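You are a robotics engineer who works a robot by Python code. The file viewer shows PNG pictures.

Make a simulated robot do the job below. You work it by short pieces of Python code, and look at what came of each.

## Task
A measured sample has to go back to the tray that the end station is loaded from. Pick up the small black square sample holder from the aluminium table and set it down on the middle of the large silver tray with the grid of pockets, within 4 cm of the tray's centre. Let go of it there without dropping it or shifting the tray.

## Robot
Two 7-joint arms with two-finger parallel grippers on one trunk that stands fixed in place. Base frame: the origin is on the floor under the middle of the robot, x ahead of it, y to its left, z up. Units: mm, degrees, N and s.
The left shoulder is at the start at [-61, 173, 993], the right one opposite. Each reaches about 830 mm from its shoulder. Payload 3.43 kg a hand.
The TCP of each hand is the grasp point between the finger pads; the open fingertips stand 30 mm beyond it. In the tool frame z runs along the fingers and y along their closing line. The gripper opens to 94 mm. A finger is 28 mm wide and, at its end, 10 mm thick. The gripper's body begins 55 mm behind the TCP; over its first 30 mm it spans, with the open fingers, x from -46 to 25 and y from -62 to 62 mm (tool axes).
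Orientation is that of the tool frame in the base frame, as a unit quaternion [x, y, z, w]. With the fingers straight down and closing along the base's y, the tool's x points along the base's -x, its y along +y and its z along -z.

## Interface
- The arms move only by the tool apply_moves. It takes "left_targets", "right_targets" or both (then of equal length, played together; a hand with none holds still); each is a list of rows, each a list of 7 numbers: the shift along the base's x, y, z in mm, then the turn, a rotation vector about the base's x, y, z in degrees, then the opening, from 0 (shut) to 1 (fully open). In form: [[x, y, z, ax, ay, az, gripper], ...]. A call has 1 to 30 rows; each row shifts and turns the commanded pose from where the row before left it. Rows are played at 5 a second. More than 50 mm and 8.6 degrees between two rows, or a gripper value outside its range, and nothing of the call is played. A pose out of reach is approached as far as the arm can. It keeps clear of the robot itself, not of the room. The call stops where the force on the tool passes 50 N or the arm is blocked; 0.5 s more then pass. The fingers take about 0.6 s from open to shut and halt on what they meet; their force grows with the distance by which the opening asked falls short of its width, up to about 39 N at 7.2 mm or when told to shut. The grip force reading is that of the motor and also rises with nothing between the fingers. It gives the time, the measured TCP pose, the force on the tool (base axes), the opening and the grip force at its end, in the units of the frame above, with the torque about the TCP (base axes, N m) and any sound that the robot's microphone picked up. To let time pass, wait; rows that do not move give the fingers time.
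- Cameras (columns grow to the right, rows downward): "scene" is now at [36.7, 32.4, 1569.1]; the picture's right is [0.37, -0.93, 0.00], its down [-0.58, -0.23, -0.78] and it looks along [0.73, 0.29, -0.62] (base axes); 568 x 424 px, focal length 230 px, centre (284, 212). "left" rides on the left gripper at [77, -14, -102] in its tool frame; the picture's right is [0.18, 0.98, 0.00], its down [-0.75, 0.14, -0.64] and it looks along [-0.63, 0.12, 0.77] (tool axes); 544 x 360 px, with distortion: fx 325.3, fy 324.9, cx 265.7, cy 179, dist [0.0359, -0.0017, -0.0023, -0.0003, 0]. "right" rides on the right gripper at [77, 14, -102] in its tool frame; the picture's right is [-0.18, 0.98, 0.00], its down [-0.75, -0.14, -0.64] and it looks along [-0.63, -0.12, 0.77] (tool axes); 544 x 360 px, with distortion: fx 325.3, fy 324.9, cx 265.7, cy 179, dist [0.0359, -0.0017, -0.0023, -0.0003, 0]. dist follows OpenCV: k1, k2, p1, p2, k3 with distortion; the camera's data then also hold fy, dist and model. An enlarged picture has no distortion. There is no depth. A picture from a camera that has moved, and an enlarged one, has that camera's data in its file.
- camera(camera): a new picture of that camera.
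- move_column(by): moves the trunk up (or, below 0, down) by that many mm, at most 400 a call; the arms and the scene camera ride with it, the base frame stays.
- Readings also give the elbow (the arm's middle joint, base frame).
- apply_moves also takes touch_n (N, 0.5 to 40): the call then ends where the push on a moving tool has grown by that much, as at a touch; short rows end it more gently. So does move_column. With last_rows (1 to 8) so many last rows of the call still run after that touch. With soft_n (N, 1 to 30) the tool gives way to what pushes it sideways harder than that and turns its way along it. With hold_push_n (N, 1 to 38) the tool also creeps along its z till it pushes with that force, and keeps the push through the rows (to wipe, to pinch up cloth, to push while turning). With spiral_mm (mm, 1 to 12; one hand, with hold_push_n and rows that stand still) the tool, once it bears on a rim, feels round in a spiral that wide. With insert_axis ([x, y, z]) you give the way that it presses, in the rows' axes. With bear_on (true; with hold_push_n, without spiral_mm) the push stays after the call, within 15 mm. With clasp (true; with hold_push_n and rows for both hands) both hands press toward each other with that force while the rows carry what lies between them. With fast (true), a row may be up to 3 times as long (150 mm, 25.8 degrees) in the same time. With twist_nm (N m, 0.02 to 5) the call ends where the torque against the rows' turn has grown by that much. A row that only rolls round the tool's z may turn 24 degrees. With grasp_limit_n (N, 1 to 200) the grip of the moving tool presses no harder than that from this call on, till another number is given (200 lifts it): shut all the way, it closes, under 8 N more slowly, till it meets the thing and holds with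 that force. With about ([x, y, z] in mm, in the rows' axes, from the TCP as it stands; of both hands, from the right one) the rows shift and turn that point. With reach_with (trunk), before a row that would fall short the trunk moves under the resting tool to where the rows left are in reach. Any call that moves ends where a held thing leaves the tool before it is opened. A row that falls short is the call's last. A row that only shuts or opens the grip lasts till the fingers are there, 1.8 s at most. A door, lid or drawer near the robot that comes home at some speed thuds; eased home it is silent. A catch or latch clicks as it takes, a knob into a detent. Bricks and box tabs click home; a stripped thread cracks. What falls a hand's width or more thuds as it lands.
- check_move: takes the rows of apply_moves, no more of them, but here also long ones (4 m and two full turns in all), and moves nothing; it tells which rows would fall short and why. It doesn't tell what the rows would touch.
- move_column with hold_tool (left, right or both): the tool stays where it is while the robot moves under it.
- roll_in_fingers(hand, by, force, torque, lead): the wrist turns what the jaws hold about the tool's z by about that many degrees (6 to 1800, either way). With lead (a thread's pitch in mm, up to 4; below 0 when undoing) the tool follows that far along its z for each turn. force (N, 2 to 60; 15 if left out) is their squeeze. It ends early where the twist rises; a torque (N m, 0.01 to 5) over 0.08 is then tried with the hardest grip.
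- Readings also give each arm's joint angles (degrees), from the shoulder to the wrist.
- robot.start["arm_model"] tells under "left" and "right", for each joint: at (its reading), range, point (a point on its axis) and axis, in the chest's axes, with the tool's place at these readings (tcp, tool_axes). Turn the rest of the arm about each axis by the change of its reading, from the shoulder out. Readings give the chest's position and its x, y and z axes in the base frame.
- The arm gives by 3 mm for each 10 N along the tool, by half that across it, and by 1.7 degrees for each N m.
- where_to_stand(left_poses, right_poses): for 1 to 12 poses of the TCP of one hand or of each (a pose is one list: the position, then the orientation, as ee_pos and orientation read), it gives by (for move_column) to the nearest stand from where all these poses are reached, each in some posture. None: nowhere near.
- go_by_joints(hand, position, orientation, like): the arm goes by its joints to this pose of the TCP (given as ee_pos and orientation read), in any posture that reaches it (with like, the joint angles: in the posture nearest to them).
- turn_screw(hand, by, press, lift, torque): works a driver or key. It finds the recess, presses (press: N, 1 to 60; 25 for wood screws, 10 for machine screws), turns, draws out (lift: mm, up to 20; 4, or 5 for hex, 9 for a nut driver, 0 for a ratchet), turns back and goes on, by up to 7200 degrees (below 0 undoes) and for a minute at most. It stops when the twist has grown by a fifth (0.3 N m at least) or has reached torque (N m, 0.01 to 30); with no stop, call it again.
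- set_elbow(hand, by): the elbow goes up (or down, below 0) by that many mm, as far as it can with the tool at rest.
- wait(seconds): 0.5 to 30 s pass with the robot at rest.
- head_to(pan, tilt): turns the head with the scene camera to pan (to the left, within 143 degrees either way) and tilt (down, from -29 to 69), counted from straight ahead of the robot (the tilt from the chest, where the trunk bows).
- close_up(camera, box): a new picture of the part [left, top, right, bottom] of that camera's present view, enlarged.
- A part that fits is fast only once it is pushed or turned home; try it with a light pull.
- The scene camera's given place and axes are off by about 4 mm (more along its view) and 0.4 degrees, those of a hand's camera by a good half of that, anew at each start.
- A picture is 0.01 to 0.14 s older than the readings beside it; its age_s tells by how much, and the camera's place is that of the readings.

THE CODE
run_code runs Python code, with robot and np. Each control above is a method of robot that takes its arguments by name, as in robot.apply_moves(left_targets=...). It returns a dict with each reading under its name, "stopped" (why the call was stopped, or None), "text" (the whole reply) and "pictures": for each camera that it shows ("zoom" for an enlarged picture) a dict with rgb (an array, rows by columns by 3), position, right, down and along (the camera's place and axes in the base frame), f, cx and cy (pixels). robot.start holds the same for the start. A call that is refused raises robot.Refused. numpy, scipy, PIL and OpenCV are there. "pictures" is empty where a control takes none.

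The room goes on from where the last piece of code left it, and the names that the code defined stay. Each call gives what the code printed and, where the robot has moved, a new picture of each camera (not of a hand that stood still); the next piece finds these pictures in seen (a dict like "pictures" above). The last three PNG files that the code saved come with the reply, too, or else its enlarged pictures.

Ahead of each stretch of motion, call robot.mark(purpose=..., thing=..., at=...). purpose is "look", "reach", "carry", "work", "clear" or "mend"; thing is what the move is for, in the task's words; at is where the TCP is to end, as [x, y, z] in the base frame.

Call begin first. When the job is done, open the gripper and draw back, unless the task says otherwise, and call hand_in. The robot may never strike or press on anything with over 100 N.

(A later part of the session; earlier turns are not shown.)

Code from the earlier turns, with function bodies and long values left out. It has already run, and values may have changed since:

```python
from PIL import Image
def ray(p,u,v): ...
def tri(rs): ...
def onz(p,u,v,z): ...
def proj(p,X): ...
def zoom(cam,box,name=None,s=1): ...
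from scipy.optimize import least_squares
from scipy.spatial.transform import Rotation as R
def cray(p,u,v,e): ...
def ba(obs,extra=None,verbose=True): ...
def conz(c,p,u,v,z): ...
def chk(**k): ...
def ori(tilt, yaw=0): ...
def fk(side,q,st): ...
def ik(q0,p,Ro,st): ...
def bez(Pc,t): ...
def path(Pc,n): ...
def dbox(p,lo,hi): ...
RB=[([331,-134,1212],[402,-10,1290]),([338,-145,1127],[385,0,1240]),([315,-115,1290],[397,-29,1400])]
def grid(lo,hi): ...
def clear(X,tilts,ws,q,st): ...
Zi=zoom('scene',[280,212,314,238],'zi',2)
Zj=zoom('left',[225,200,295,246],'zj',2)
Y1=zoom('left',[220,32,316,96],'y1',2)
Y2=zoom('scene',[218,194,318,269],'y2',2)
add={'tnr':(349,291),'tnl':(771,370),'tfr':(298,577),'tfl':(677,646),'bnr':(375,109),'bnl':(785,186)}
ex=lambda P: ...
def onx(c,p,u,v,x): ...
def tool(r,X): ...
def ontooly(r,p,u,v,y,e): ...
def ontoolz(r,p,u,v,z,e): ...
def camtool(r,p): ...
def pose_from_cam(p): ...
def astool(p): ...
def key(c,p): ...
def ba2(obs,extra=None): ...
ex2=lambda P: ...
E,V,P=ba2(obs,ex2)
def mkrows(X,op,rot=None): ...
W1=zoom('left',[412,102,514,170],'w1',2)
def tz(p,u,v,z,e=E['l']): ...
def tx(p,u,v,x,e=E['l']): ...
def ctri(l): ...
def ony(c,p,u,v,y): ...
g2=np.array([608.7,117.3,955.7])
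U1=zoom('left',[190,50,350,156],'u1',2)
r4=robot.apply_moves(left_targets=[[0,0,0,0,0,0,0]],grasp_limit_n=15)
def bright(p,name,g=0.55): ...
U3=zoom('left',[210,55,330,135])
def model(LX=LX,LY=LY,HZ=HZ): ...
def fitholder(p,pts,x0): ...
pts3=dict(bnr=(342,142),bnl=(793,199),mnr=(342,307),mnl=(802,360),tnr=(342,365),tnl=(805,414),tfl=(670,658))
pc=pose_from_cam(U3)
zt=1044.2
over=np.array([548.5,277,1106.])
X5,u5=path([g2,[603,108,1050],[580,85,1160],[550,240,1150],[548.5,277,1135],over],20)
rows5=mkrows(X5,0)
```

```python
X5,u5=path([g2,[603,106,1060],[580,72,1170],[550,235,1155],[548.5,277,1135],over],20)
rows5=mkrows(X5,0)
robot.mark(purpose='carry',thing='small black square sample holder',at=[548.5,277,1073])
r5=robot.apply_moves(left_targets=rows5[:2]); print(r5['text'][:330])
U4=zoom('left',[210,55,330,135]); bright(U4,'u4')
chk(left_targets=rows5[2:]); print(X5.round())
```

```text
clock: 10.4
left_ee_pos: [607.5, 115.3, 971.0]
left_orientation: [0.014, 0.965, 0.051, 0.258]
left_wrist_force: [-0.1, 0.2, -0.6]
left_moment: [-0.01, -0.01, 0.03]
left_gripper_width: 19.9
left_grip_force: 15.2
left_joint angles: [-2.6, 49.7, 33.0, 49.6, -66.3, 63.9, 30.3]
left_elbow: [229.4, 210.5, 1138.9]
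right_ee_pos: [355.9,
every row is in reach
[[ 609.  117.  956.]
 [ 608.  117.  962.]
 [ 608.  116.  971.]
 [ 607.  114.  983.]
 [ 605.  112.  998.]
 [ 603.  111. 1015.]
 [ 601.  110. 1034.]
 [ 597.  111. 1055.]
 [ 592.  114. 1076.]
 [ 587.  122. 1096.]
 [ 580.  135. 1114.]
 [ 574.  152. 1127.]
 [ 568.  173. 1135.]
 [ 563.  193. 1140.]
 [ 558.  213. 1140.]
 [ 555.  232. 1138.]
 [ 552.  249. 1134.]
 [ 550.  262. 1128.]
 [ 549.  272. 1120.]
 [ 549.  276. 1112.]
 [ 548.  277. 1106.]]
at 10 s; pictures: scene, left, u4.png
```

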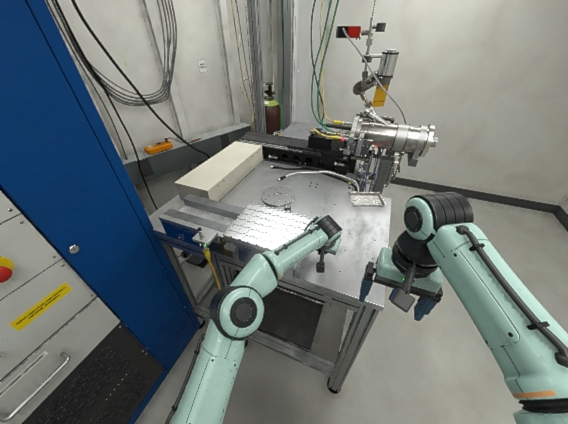

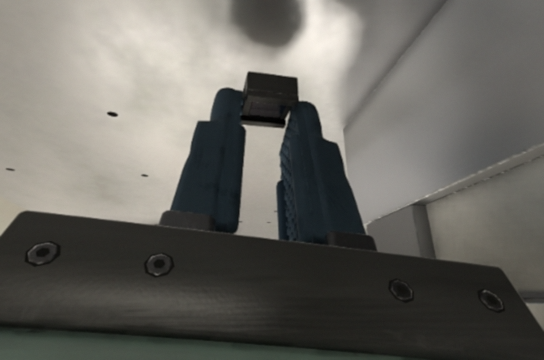

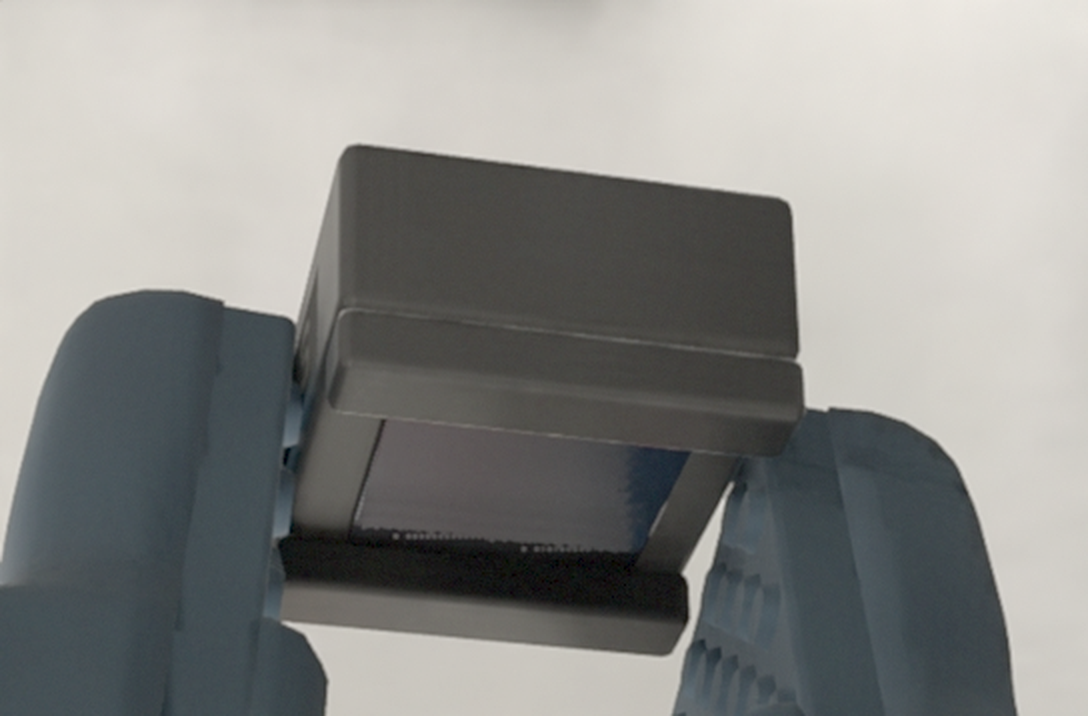

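```python
rr=[list(r) for r in rows5[2:]]
for r in rr[6:16]: r[5]=0.3
r6=robot.apply_moves(left_targets=rr); print(r6['text']); cmd=over.copy()
T1=zoom('left',[140,0,400,172],'t1',2)
T2=zoom('left',[210,55,330,135]); bright(T2,'t2')
T3=zoom('scene',[218,194,318,269],'t3',2)
```

```text
clock: 14.4
left_ee_pos: [548.3, 277.2, 1107.7]
left_orientation: [-0.011, 0.964, 0.057, 0.258]
left_wrist_force: [1.4, 0.2, 0.1]
left_moment: [0.0, 0.0, 0.02]
left_gripper_width: 19.9
left_grip_force: 13.8
left_joint angles: [13.1, 30.1, 38.5, 51.1, -53.1, 72.1, 12.9]
left_elbow: [156.3, 282.9, 1208.1]
right_ee_pos: [355.8, -71.9, 1157.5]
right_orientation: [0.0, 1.0, -0.001, 0.0]
right_wrist_force: [0.5, 0.3, 0.2]
right_moment: [0.01, 0.01, -0.01]
right_gripper_width: 94.0
right_grip_force: 0.0
right_joint angles: [-30.9, 19.7, 4.9, 62.6, -23.4, 101.4, 30.1]
right_elbow: [104.2, -204.6, 1268.2]
left joints allow a turn about the tool's z of: [190.0, -160.0]
trunk travel left (down, up): [-271.0, 65.0]
chest position: [-90.8, 0.6, 997.0]
chest axes: [[0.9886, 0.0, -0.1505], [0.0, 1.0, -0.0001], [0.1505, 0.0001, 0.9886]]
head pan, tilt: [21.9, 38.5]
at 14 s; pictures: scene, left, t1.png, t2.png, t3.png
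```

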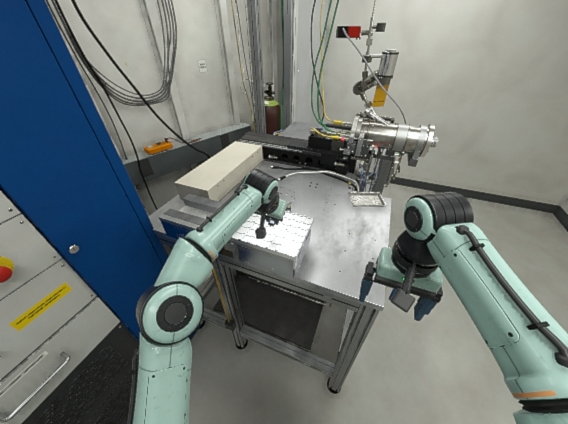

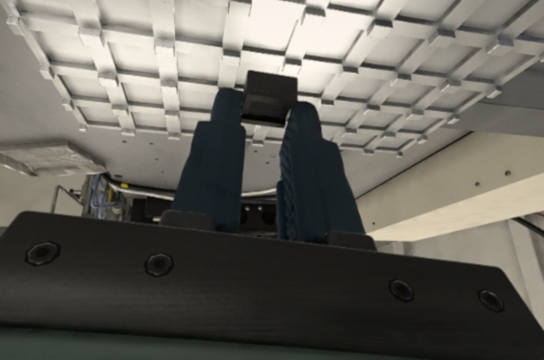

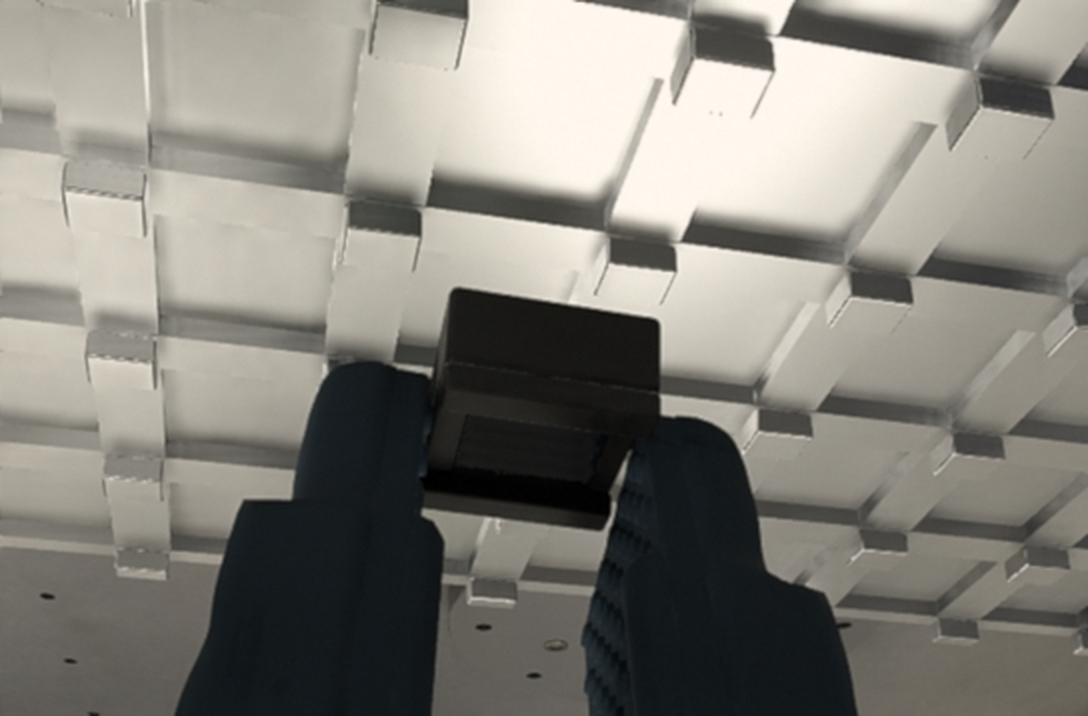

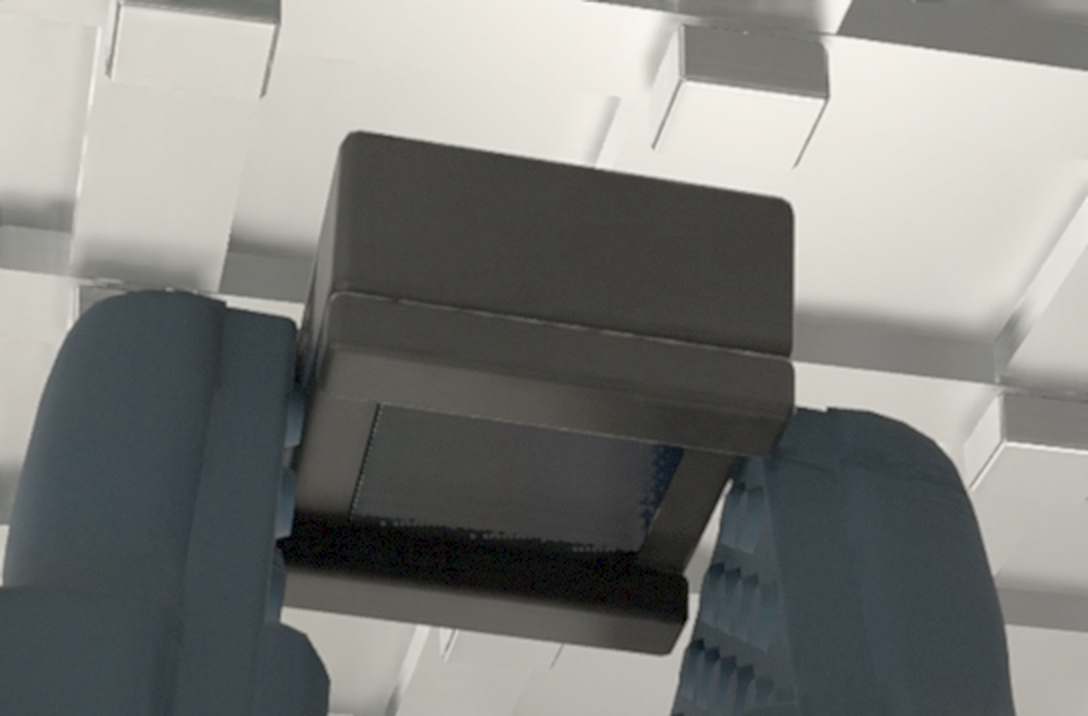

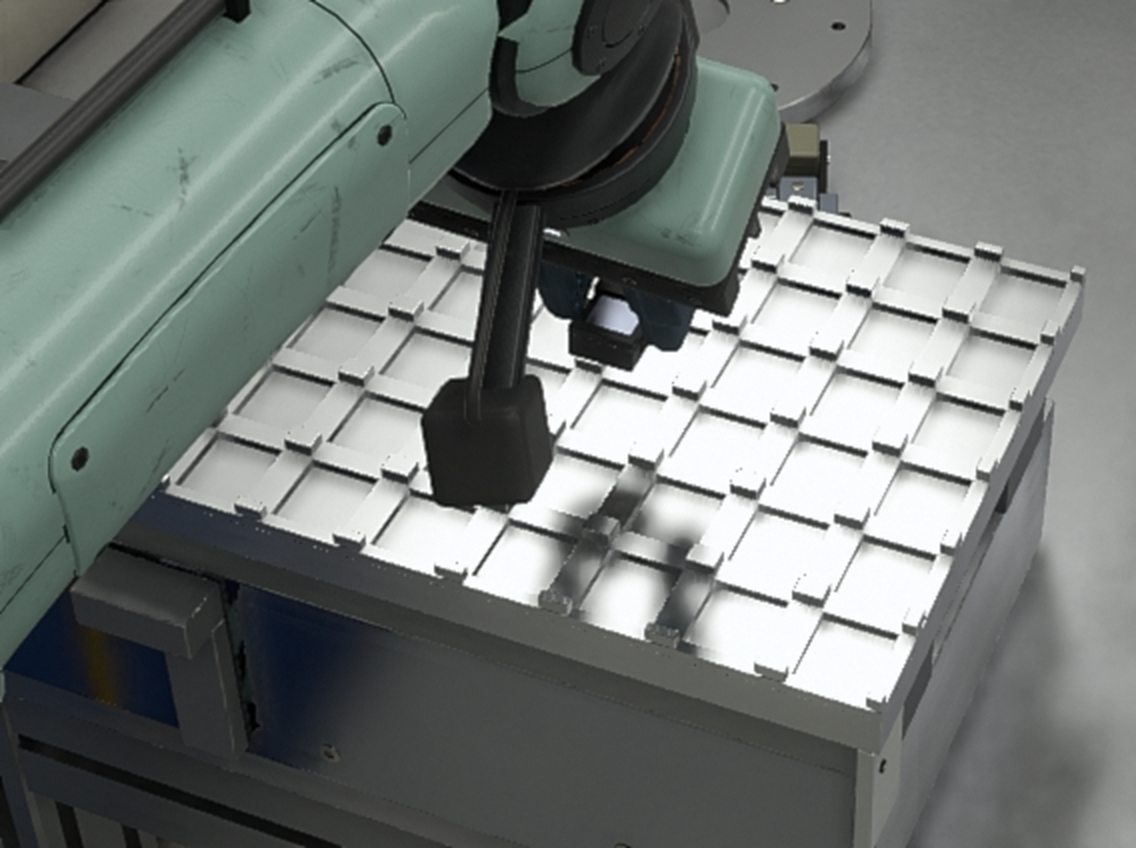

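```python
PO=[('l',T1,{(3,3):(347,228,420,236),(3,4):(608,263,677,272),(3,5):(850,294,913,305),(3,2):(65,190,146,198),(2,4):(693,58,774,70),(2,5):(980,106,1054,118),(2,3):(379,5,467,16),(4,2):(87,354,154,361),(4,5):(757,430,812,437),(4,6):(953,453,1004,459),(5,6):(861,547,907,552),(6,2):(116,566,167,571),(6,4):(468,595,516,599),(6,7):(938,634,979,639)}),
('s',Zi,{(6,1):(790,137,864,154),(6,2):(524,72,596,89),(5,1):(699,307,774,325),(5,2):(425,235,497,253),(5,3):(159,166,231,183),(4,1):(603,487,680,505),(4,2):(321,411,397,430),(4,3):(49,339,121,358),(3,1):(499,680,578,701),(3,2):(213,599,290,620)}),
('l',Zj,{(1,1):(379,445,477,456),(1,2):(735,488,832,499)})]
def fittray(PO):
    def f(x):
        c=x[:3];Rz=R.from_euler('z',x[3],degrees=True);px,py,s=x[4:7]; r=[]
        for n,(cam,p,d) in enumerate(PO):
            e=x[7+6*n:13+6*n]; r.append(e/([1.2,1.2,3,.08,.08,.1] if cam=='s' else [.6,.6,.6,.08,.08,.08]))
            for (i,j),uv in d.items():
                for k,sg in((0,-1),(2,1)):
                    Xp=c+Rz.apply([(i-3)*px-s/2,(j-4)*py+sg*s/2,0]); o,dd=cray(p,uv[k]/2,uv[k+1]/2,E[cam]+e); r.append(np.cross(Xp-o,dd)/0.3)
        return np.concatenate(r)
    s=least_squares(f,np.r_[569,297,1044,0,32,32,8.5,np.zeros(6*len(PO))]); 
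    print('cost',s.cost,s.x[:7].round(2),np.sqrt(np.diag(np.linalg.inv(s.jac.T@s.jac)))[:7].round(2)); print(s.x[7:].reshape(-1,6).round(2)); return s.x
np.set_printoptions(suppress=True)
TR=fittray(PO)
zt=TR[2]
pts4=dict(bnr=(346,128),bnl=(795,200),mnr=(334,291),mnl=(794,358),tnr=(330,348),tnl=(795,412),tfl=(669,658))
print(fitholder(T2,pts4,[552,280,1070,0,0,0])); print(pose_from_cam(T2))
print(ctri([('l',T2,346,128),('s',T3,631,370)]),ctri([('l',T2,795,200),('s',T3,569,353)]))
for uv in((693,58),(774,70),(675,104),(751,118),(347,228),(420,236),(414,269),(608,263),(677,272),(597,294),(661,303),(456,68),(467,16)): print(uv,conz('l',T1,uv[0]/2,uv[1]/2,zt))
for uv in((427,206),(604,230),(663,80),(364,30),(345,193),(682,242),(936,125)): print('rib',uv,conz('l',T1,uv[0]/2,uv[1]/2,zt-4.3))
T4=zoom('left',[222,0,332,73],'t4',2)
```

```text
cost 4041.8943000311883 [ 542.54  286.18 1064.26   -0.14   26.4    26.35    1.61] [0.9  0.6  0.79 0.09 0.15 0.15 0.09]
[[-4.11 -0.01 -5.1  -0.18 -0.17 -0.02]
 [-4.69  4.38 83.66 -0.28 -0.28  0.05]
 [ 2.73  3.16  0.95 -0.39  0.33 -0.05]]
(array([ 550.9,  281.5, 1072.1,    2.7,   -0.3,    1.1]), 0.14)
{'left_ee_pos': array([ 547.4826051 ,  278.08950152, 1107.85178817]), 'left_orientation': array([-0.01192651,  0.96441309,  0.0570502 ,  0.25789617])}
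(array([ 542.1,  271.5, 1069.5]), [0.5, 0.5]) (array([ 540.3,  290.7, 1071.5]), [1.1, 1.1])
(693, 58) [ 517.6  287.4 1064.3]
(774, 70) [ 517.4  294.3 1064.3]
(675, 104) [ 522.5  287.4 1064.3]
(751, 118) [ 522.7  294.3 1064.3]
(347, 228) [ 543.2  261.8 1064.3]
(420, 236) [ 542.9  268.7 1064.3]
(414, 269) [ 547.7  268.8 1064.3]
(608, 263) [ 543.1  287.3 1064.3]
(677, 272) [ 543.   294.4 1064.3]
(597, 294) [ 547.8  287.5 1064.3]
(661, 303) [ 547.9  294.3 1064.3]
(456, 68) [ 522.5  268.7 1064.3]
(467, 16) [ 517.3  268.7 1064.3]
rib (427, 206) [ 543.6  269.4 1060. ]
rib (604, 230) [ 543.5  287.2 1060. ]
rib (663, 80) [ 524.3  287.2 1060. ]
rib (364, 30) [ 524.2  261.3 1060. ]
rib (345, 193) [ 543.5  261.5 1060. ]
rib (682, 242) [ 543.6  295.4 1060. ]
rib (936, 125) [ 524.2  313.  1060. ]
at 14 s; pictures: t4.png
```

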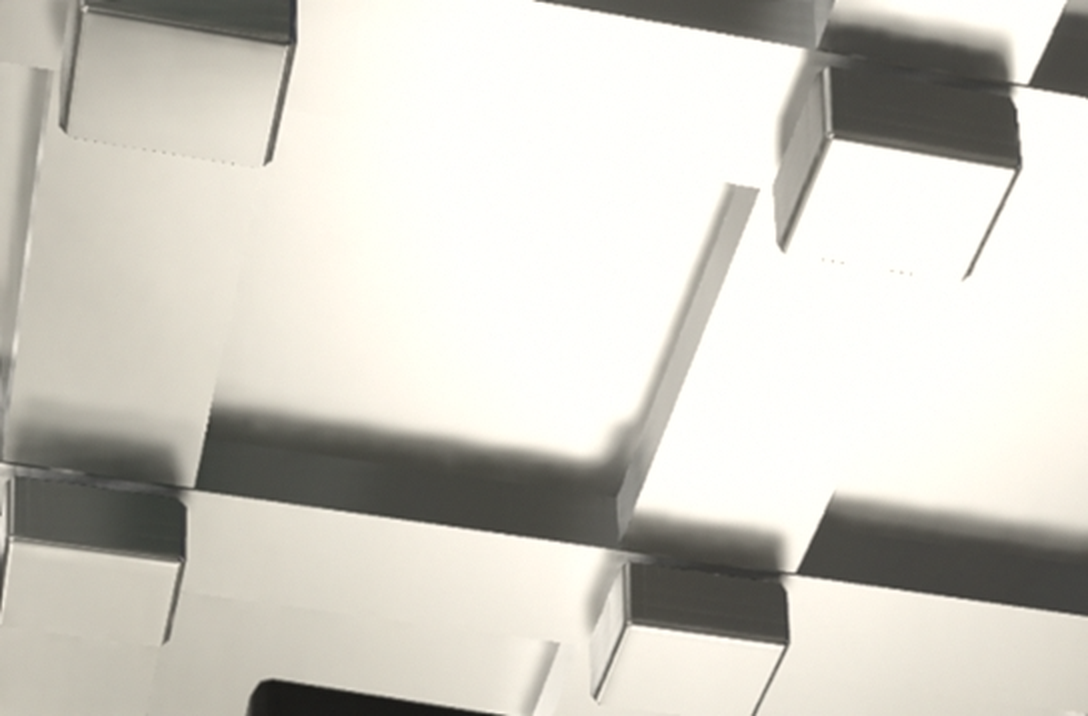

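```python
PO[1]=('s',Zi,{k:(v[2],v[3],v[0],v[1]) for k,v in PO[1][2].items()})
TR=fittray(PO); zt=TR[2]
for uv in((83,12),(294,45),(268,166),(62,131),(830,134),(1020,166),(966,280),(783,250),(8,533),(186,558),(165,645),(627,622),(787,642),(597,700)): print(uv,conz('l',T4,uv[0]/2,uv[1]/2,zt))
for uv in((196,488),(621,540),(760,187),(50,70),(816,49),(796,573)): print('rib',uv,conz('l',T4,uv[0]/2,uv[1]/2,zt-4.3))
for uv in((727,183),(614,496),(201,441)): print('floor',uv,conz('l',T4,uv[0]/2,uv[1]/2,zt-7.3))
# holder with free length/height, width 20
def fitholder2(p,pts,x0):
    def f(x):
        M=model(x[6],20,x[7]);Rh=R.from_rotvec(np.radians(x[3:6])); r=[[(x[6]-21.7)/.3,(x[7]-11.2)/.2]]
        for k,(u,v) in pts.items():
            o,d=cray(p,u/2,v/2,E['l']); r.append(np.cross(Rh.apply(M[k])+x[:3]-o,d)/.12)
        return np.concatenate(r)
    return least_squares(f,list(x0)+[21.7,11.2]).x.round(1)
print(fitholder2(T2,pts4,[552,280,1070,0,0,0]),fitholder2(U3,pts3,[613,122,919,0,0,0]))
```

```text
cost 10.772751454978007 [ 574.24  299.26 1041.59   -0.08   31.84   31.95    8.73] [0.98 0.63 0.84 0.09 0.17 0.16 0.1 ]
[[-0.62 -0.13 -0.01 -0.01 -0.04  0.  ]
 [-0.12 -0.5  -0.31  0.06 -0.03 -0.03]
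 [ 0.58 -0.   -0.03 -0.    0.08 -0.01]]
(83, 12) [ 538.2  263.7 1041.6]
(294, 45) [ 538.   272.4 1041.6]
(268, 166) [ 544.4  272.4 1041.6]
(62, 131) [ 544.3  263.5 1041.6]
(830, 134) [ 537.9  295.7 1041.6]
(1020, 166) [ 537.8  304.4 1041.6]
(966, 280) [ 544.4  304.5 1041.6]
(783, 250) [ 544.4  295.8 1041.6]
(8, 533) [ 569.6  263.5 1041.6]
(186, 558) [ 569.7  272.5 1041.6]
(165, 645) [ 576.5  272.4 1041.6]
(627, 622) [ 569.9  295.7 1041.6]
(787, 642) [ 569.8  304.3 1041.6]
(597, 700) [ 576.4  295.8 1041.6]
rib (196, 488) [ 569.5  272.9 1037.3]
rib (621, 540) [ 568.9  295.2 1037.3]
rib (760, 187) [ 545.2  295.2 1037.3]
rib (50, 70) [ 545.3  262.9 1037.3]
rib (816, 49) [ 537.5  295.2 1037.3]
rib (796, 573) [ 569.5  305.  1037.3]
floor (727, 183) [ 548.1  294.6 1034.3]
floor (614, 496) [ 569.2  295.  1034.3]
floor (201, 441) [ 569.5  273.2 1034.3]
[ 550.8  281.5 1072.3    2.8    0.     1.2   21.8   11. ] [610.7 121.6 920.7  -0.3   0.3  -2.9  21.8  11. ]
at 14 s; pictures: none, as the robot has not moved
```

```python
rows6=[[1.7,0.7,-5,-0.9,0,-0.35,0],[2.3,1.0,-9,-1.2,0,-0.5,0],[1.7,0.7,-9,-0.9,0,-0.35,0],[0,0,-5,0,0,0,0]]
robot.mark(purpose='carry',thing='small black square sample holder',at=[553.5,282,1071])
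r7=robot.apply_moves(left_targets=rows6,about=[4,3.5,-36]); print(r7['text'][:330])
T5=zoom('left',[170,20,380,159],'t5',2)
T6=zoom('left',[210,55,330,135]); bright(T6,'t6')
T7=zoom('scene',[255,215,291,242],'t7',2)
print(pose_from_cam(T5))
```

```text
clock: 15.7
left_ee_pos: [553.7, 280.1, 1079.2]
left_orientation: [-0.009, 0.966, 0.03, 0.257]
left_wrist_force: [-0.2, 0.7, -0.5]
left_moment: [-0.03, 0.04, -0.02]
left_gripper_width: 19.9
left_grip_force: 14.6
left_joint angles: [16.9, 30.9, 39.3, 54.0, -50.0, 67.6, 12.2]
left_elbow: [157.7, 293.7, 1197.9]
right_ee_pos: [355.8
{'left_ee_pos': array([ 554.58833362,  281.43696986, 1078.39906799]), 'left_orientation': array([-0.00884945,  0.96603302,  0.02997437,  0.2565218 ])}
at 16 s; pictures: scene, left, t5.png, t6.png, t7.png
```

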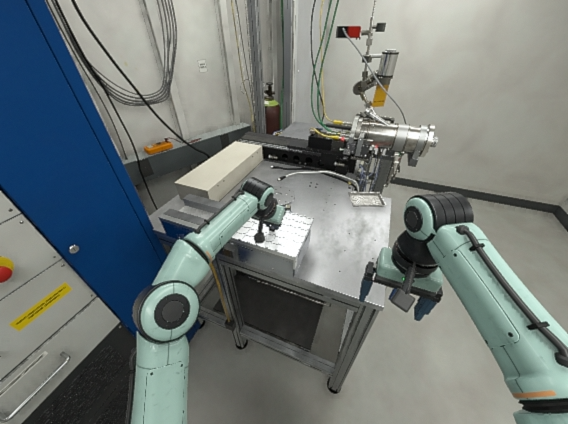

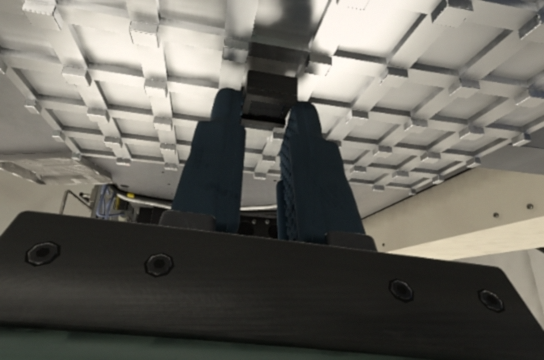

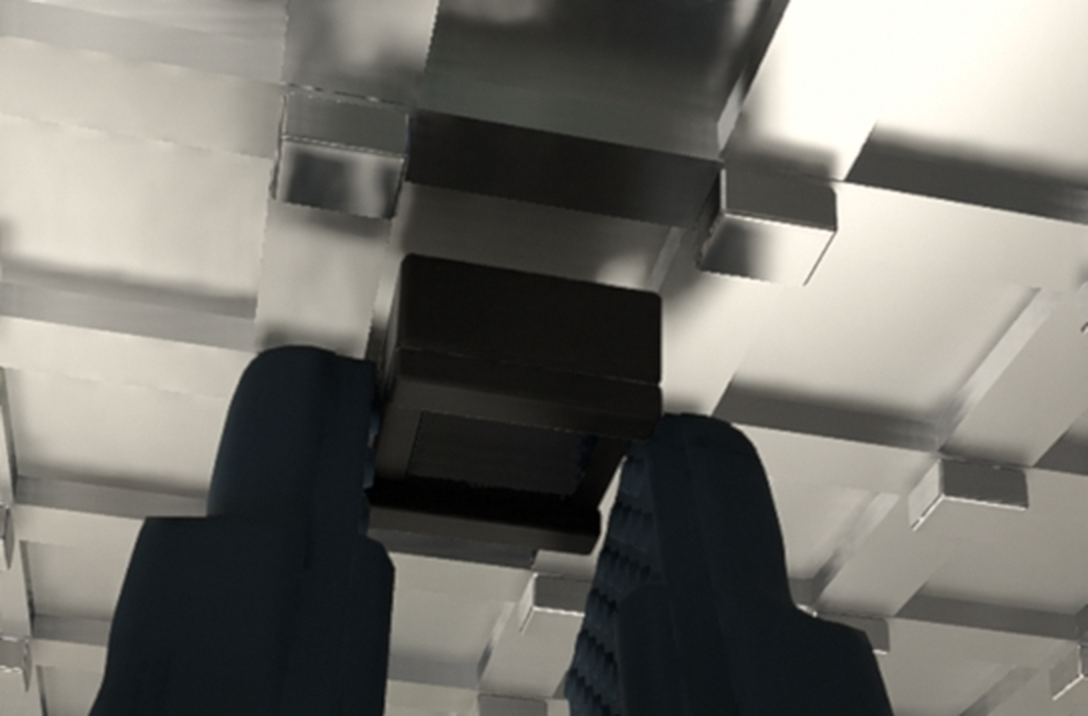

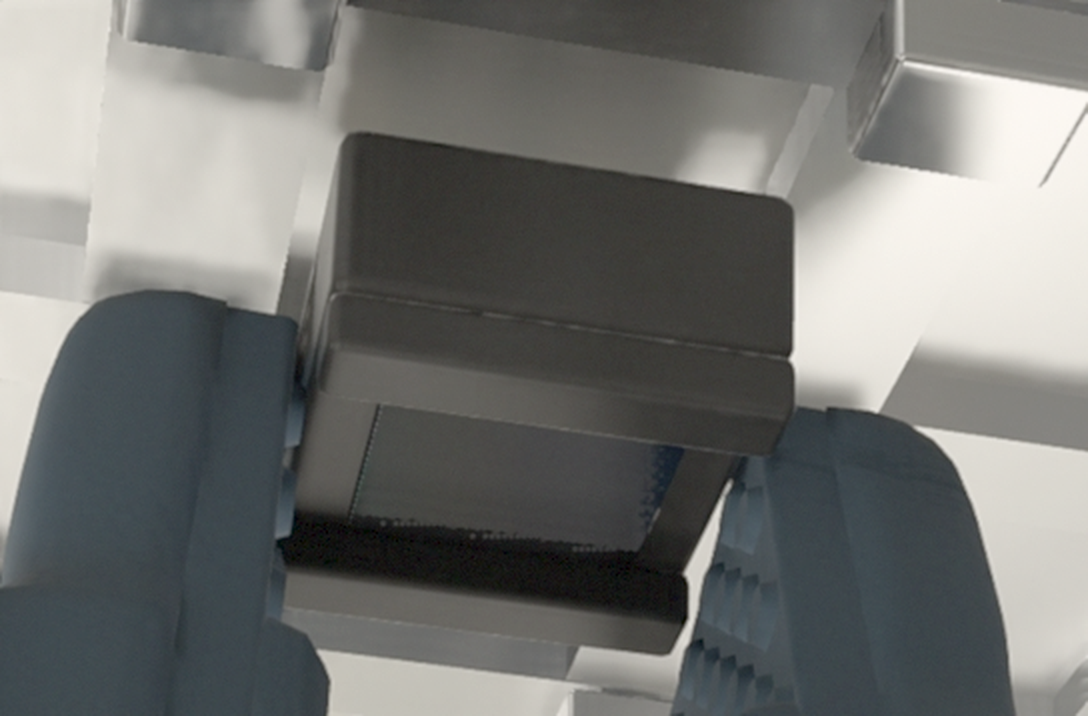

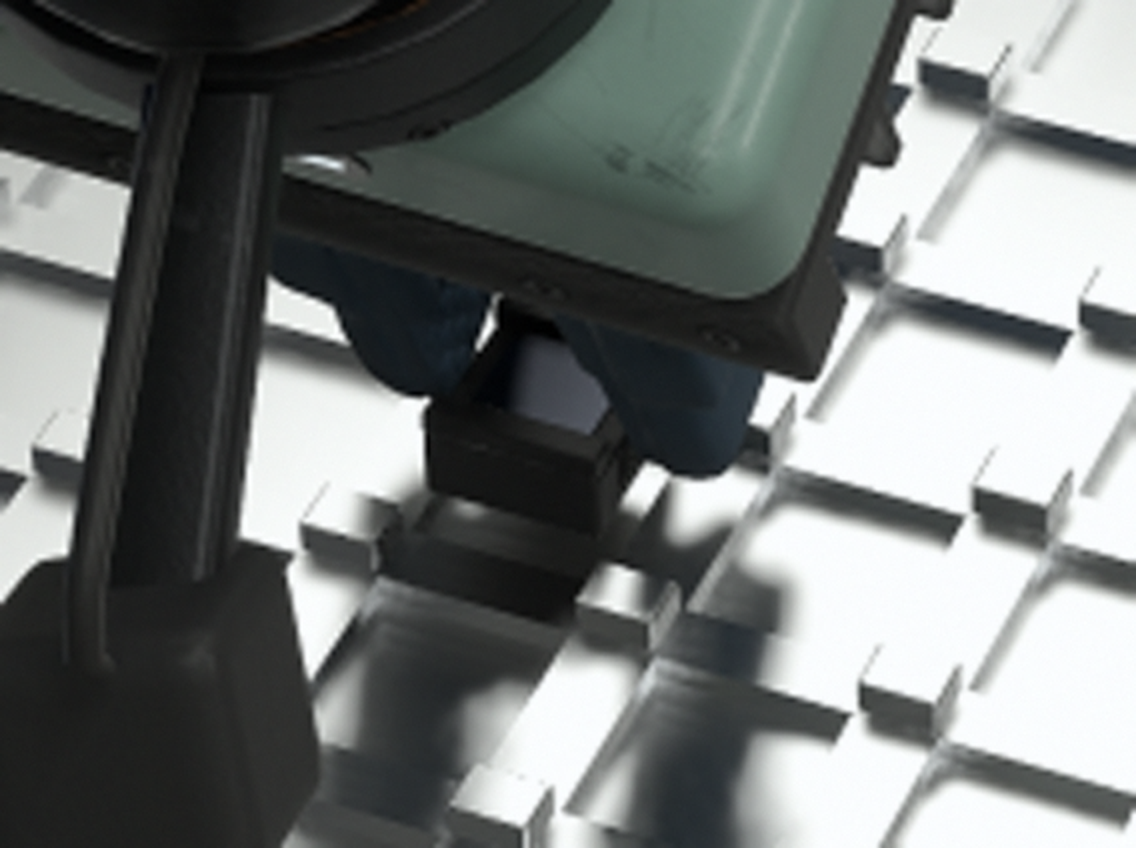

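```python
PO2=PO+[('l',T5,{(2,3):(283,136,406,156),(2,4):(723,212,836,231),(3,5):(943,497,1028,509)})]
TR2=fittray(PO2); zt=TR2[2]; e5=TR2[-6:]
def cz(p,u,v,z,e):
    o,d=cray(p,u/2,v/2,e); return (o+d*(z-o[2])/d[2]).round(1)
El=E['l'].copy(); E['l']=El+e5
for uv in((283,136),(406,156),(394,218),(723,212),(700,269)): print(uv,cz(T5,*uv,zt,E['l']))
for uv in((403,182),(686,228),(712,416),(939,453),(1039,288),(367,357),(253,318)): print('rib',uv,cz(T5,*uv,zt-4.2,E['l']))
H=fitholder2(T6,pts4,[557,284,1043,0,0,0]); print(H)
es=E['s']+TR2[13:19]
print('scene posts',[cz(T7,*uv,zt,es) for uv in((300,523),(376,541),(575,604),(649,624))])
for a,b in(((346,128),(600,540)),((795,200),(424,486))):
    print(tri([cray(T6,a[0]/2,a[1]/2,E['l']),cray(T7,b[0]/2,b[1]/2,es)]), cz(T6,*a,H[2],E['l']),cz(T7,*b,H[2],es))
E['l']=El
```

```text
cost 11.408231932811962 [ 574.52  299.31 1041.47   -0.1    31.86   31.97    8.72] [0.87 0.5  0.7  0.08 0.16 0.16 0.09]
[[-0.62 -0.12  0.18 -0.01 -0.05  0.01]
 [-0.09 -0.55 -0.4   0.06 -0.02 -0.02]
 [ 0.57  0.02 -0.03 -0.    0.08 -0.01]
 [ 0.01 -0.05 -0.21  0.01  0.01 -0.01]]
(283, 136) [ 538.2  263.2 1041.5]
(406, 156) [ 538.1  271.8 1041.5]
(394, 218) [ 544.6  271.9 1041.5]
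(723, 212) [ 538.3  295.  1041.5]
(700, 269) [ 544.7  295.3 1041.5]
rib (403, 182) [ 545.6  272.4 1037.3]
rib (686, 228) [ 545.4  294.4 1037.3]
rib (712, 416) [ 569.1  304.2 1037.3]
rib (939, 453) [ 569.6  326.5 1037.3]
rib (1039, 288) [ 545.6  323.9 1037.3]
rib (367, 357) [ 567.9  272.5 1037.3]
rib (253, 318) [ 564.8  262.5 1037.3]
[ 557.6  282.9 1042.8   -0.2    0.2    0.    21.8   11. ]
scene posts [array([ 537.7,  303.5, 1041.5]), array([ 538.2,  294.9, 1041.5]), array([ 537.4,  271.5, 1041.5]), array([ 537.6,  263.1, 1041.5])]
(array([ 546.9449669 ,  272.90412922, 1042.17068228]), [0.3, 0.3]) [ 546.6  273.  1042.8] [ 546.   272.4 1042.8]
(array([ 545.93244904,  292.75694447, 1043.38494217]), [0.1, 0.1]) [ 546.6  292.9 1042.8] [ 546.6  293.1 1042.8]
at 16 s; pictures: none, as the robot has not moved
```

```python
rows7=[[-0.3,0.4,-2.5,0,0,0,0],[0,0,-2,0,0,0,0],[0,0,-1.5,0,0,0,0],[0,0,-1,0,0,0,0]]+[[0,0,-0.6,0,0,0,0]]*6
r8=robot.apply_moves(left_targets=rows7,touch_n=2.5); print(r8['stopped']); print(r8['text'][:450])
T8=zoom('left',[170,20,380,159]); bright(T8,'t8',0.7)
T9=zoom('left',[210,55,330,135]); bright(T9,'t9')
T10=zoom('scene',[255,215,291,242],'t10',2)
print(pose_from_cam(T8))
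```

```text
stopped in row 10 (left hand): the force on the tool changed by as much as was asked; the commanded pose now lies on the row's line, as far along as the tool got
clock: 18.1
left_ee_pos: [554.4, 281.7, 1070.1]
left_orientation: [-0.009, 0.966, 0.03, 0.257]
left_wrist_force: [-0.2, 1.1, 0.9]
left_moment: [0.01, 0.0, -0.02]
left_gripper_width: 19.9
left_grip_force: 14.1
left_joint angles: [17.6, 30.7, 39.0, 55.8, -49.8, 66.2, 12.7]
left_elbow: [158.3, 297.7, 1194.6]
right_ee_pos: [355.7, -72.0, 1157.5]
right_orientation: [0.0, 1.0, -0.001, 0.0]
right_wrist_force: [0.1, 1.2, -0.5]
right_moment: [0.02, 0.01, 
{'left_ee_pos': array([ 552.92701395,  281.20674901, 1070.87850051]), 'left_orientation': array([-0.00874127,  0.96594653,  0.02992934,  0.25685623])}
at 18 s; pictures: scene, left, t8.png, t9.png, t10.png
```

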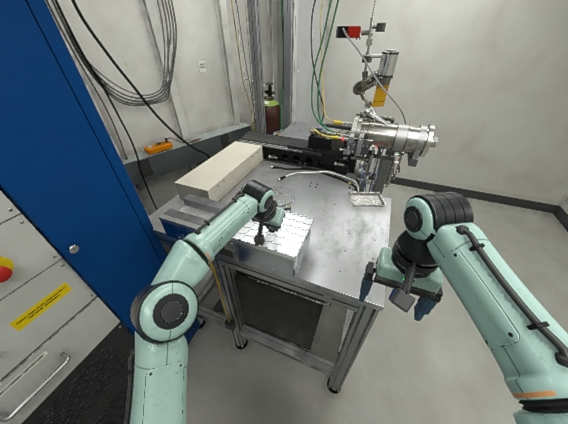

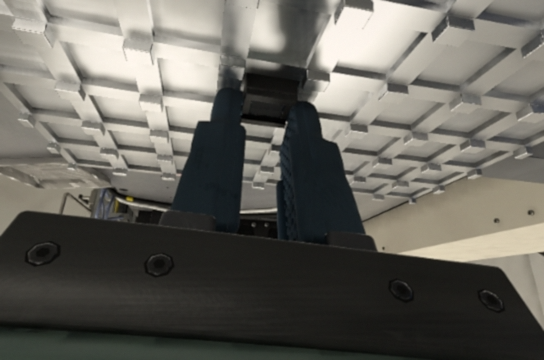

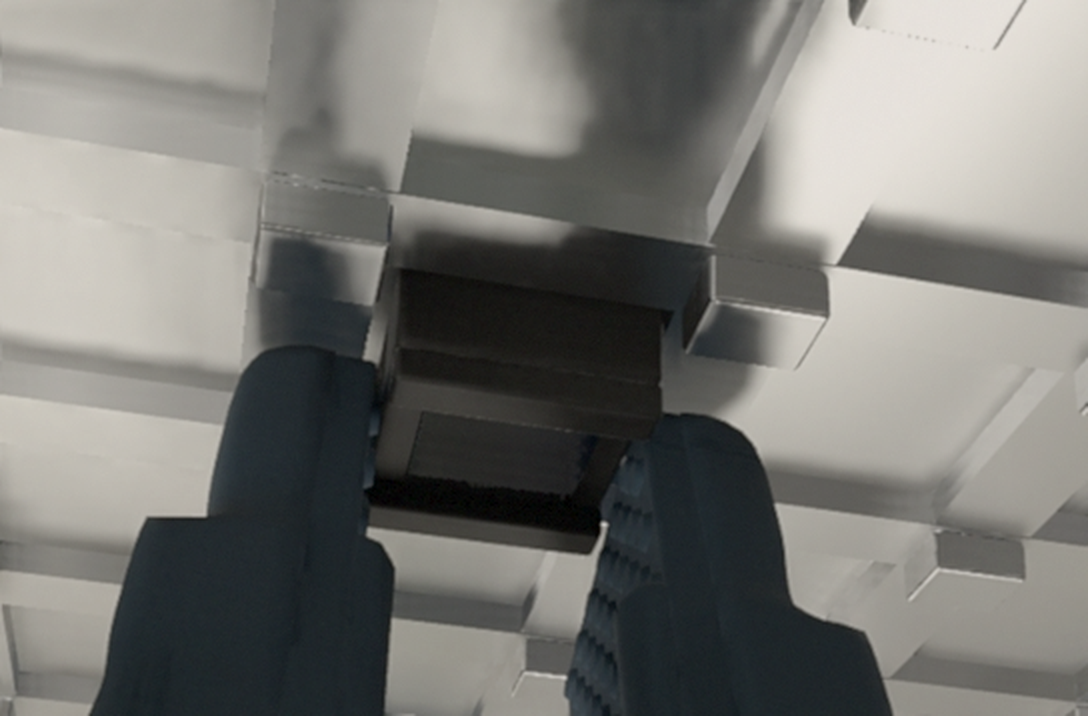

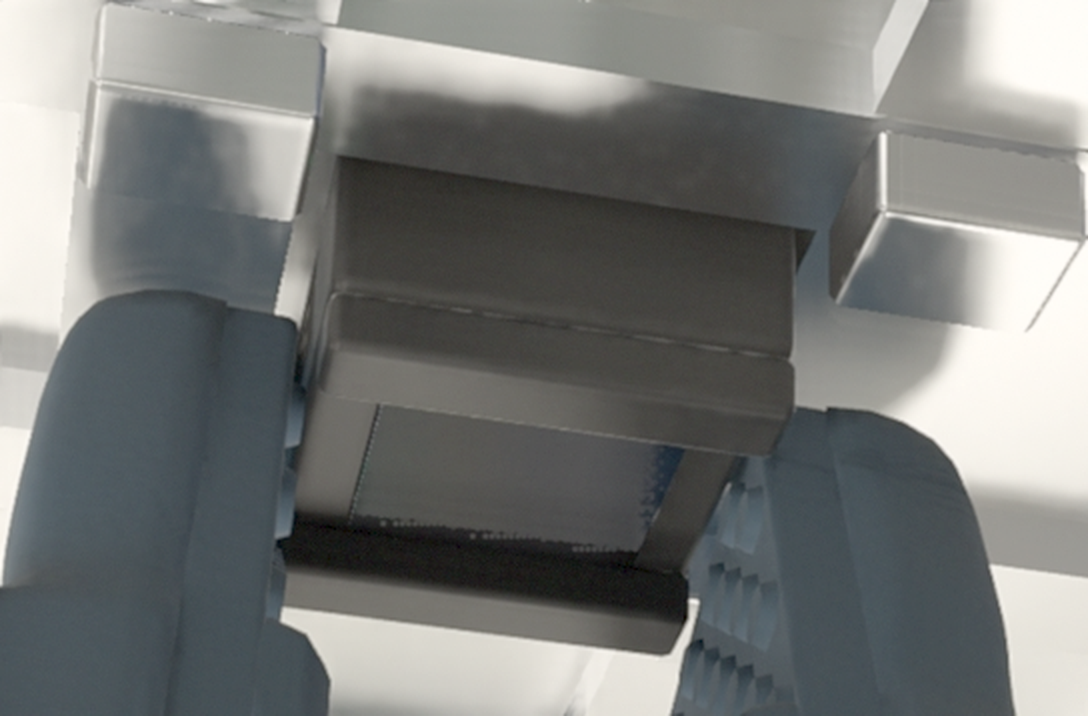

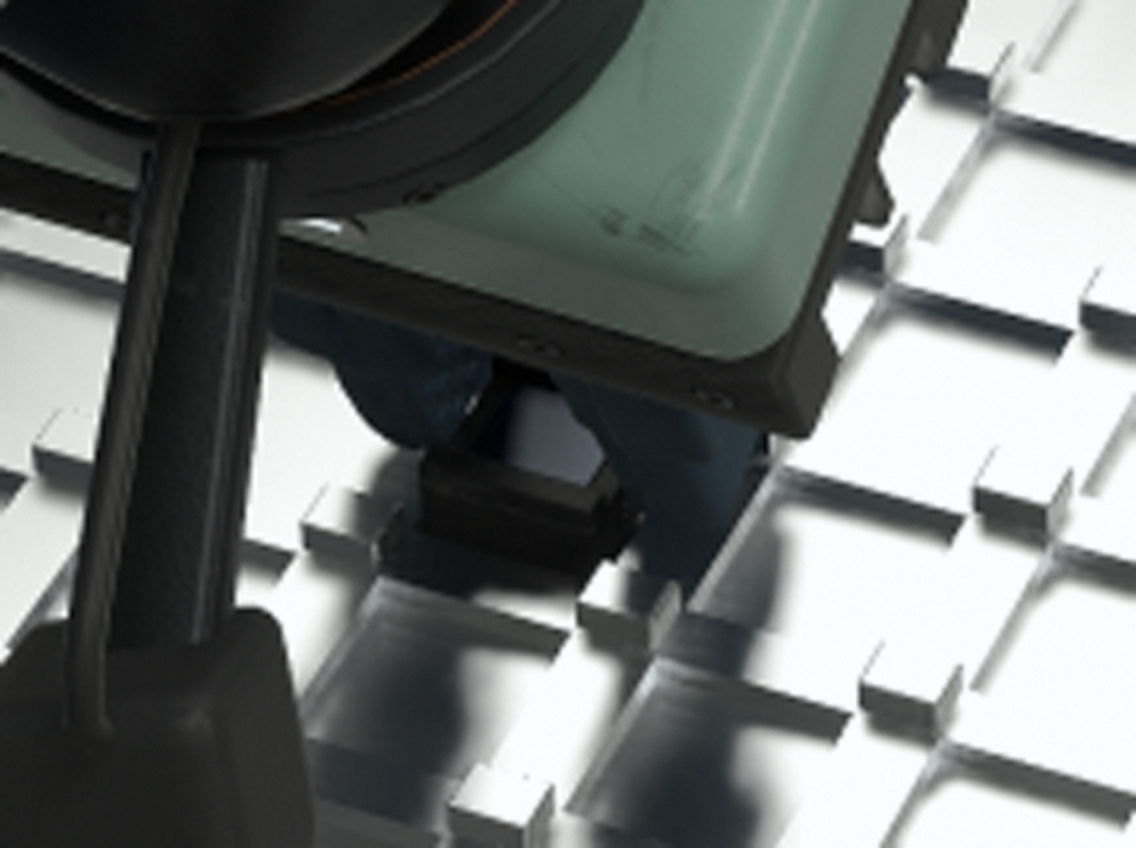

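```python
end=np.array([478,281,1170.]); p0=np.array([554,281,1070.])
robot.mark(purpose='clear',thing='small black square sample holder',at=[float(a) for a in end])
X8,u8=path([p0,[551,281,1110],end],8)
rows8=[[0,0,0,0,0,0,0.33]]+mkrows(X8,[.33,.33,.45,.6,.75,.9,1,1])
print(robot.check_move(left_targets=rows8)['text'])
r9=robot.apply_moves(left_targets=rows8); print(r9['stopped']); print(r9['text'])
F1=zoom('left',[190,0,350,106]); bright(F1,'f1',0.8)
F2=zoom('scene',[218,194,318,269],'f2',2)
```

```text
every row is in reach
None
clock: 20.6
left_ee_pos: [477.8, 281.5, 1170.6]
left_orientation: [-0.008, 0.966, 0.029, 0.258]
left_wrist_force: [0.2, 0.0, -0.2]
left_moment: [-0.02, -0.01, 0.0]
left_gripper_width: 94.2
left_grip_force: 0.0
left_joint angles: [20.5, 15.6, 41.1, 60.8, -41.2, 74.0, 10.3]
left_elbow: [90.8, 294.6, 1254.6]
right_ee_pos: [355.7, -72.0, 1157.5]
right_orientation: [0.0, 1.0, -0.001, 0.0]
right_wrist_force: [0.1, -0.2, -0.5]
right_moment: [0.0, 0.0, 0.01]
right_gripper_width: 94.0
right_grip_force: 0.0
right_joint angles: [-30.9, 19.7, 4.9, 62.6, -23.4, 101.4, 30.1]
right_elbow: [104.2, -204.6, 1268.2]
left joints allow a turn about the tool's z of: [190.0, -160.0]
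trunk travel left (down, up): [-271.0, 65.0]
chest position: [-90.9, 0.5, 996.9]
chest axes: [[0.9886, 0.0, -0.1504], [0.0, 1.0, 0.0], [0.1504, 0.0, 0.9886]]
head pan, tilt: [21.9, 38.5]
at 21 s; pictures: scene, left, f1.png, f2.png
```

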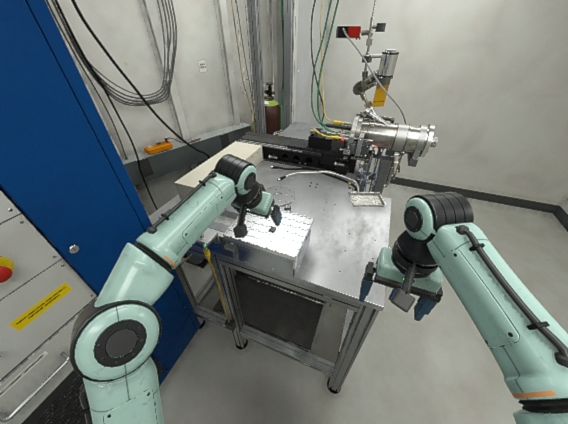

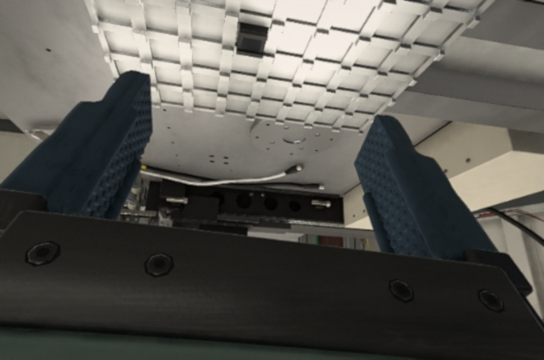

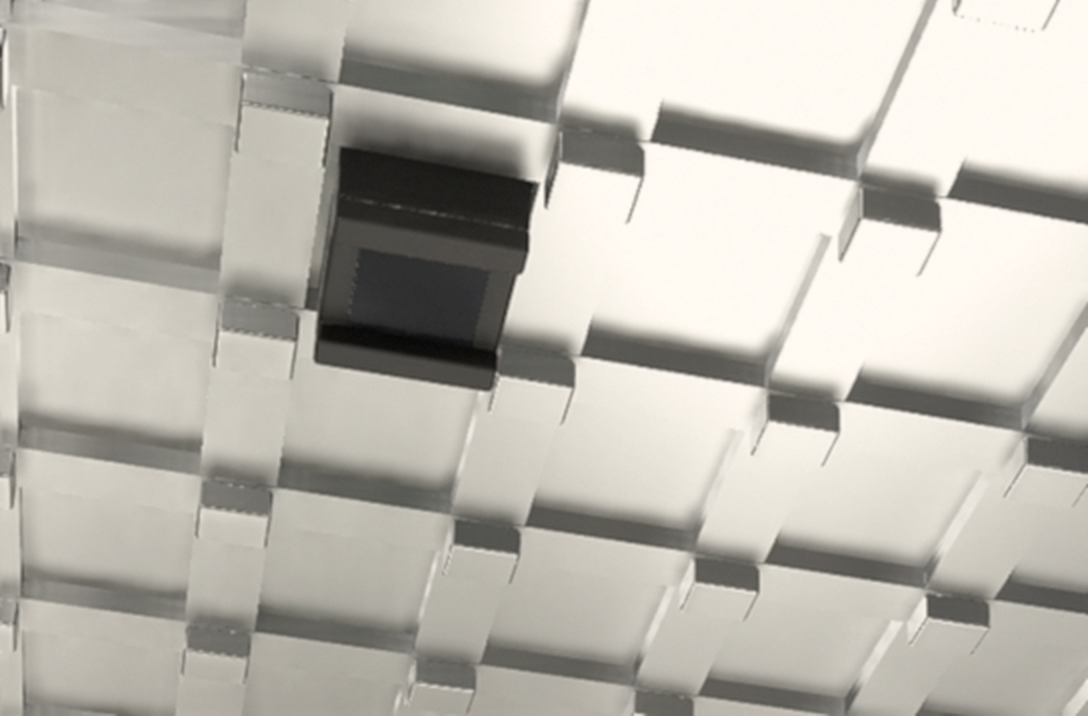

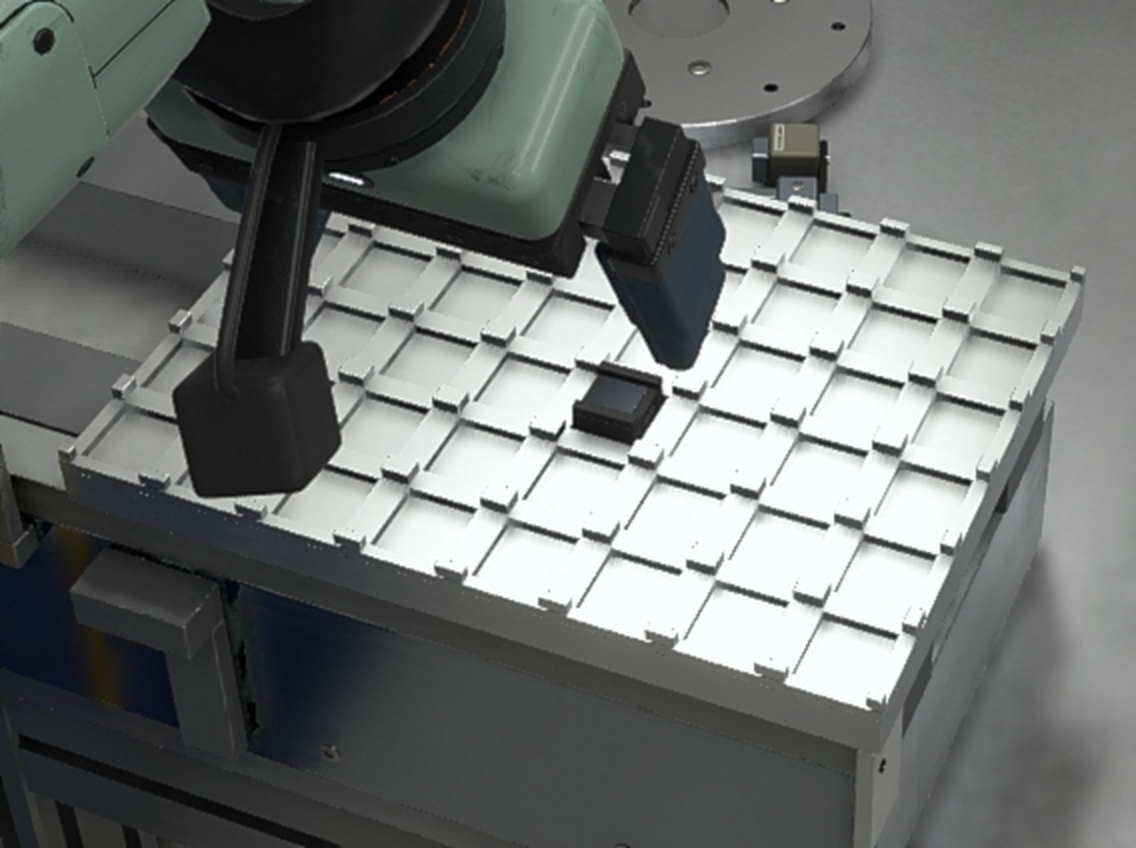

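Request:
hand_in()

```text
Handed in.
```

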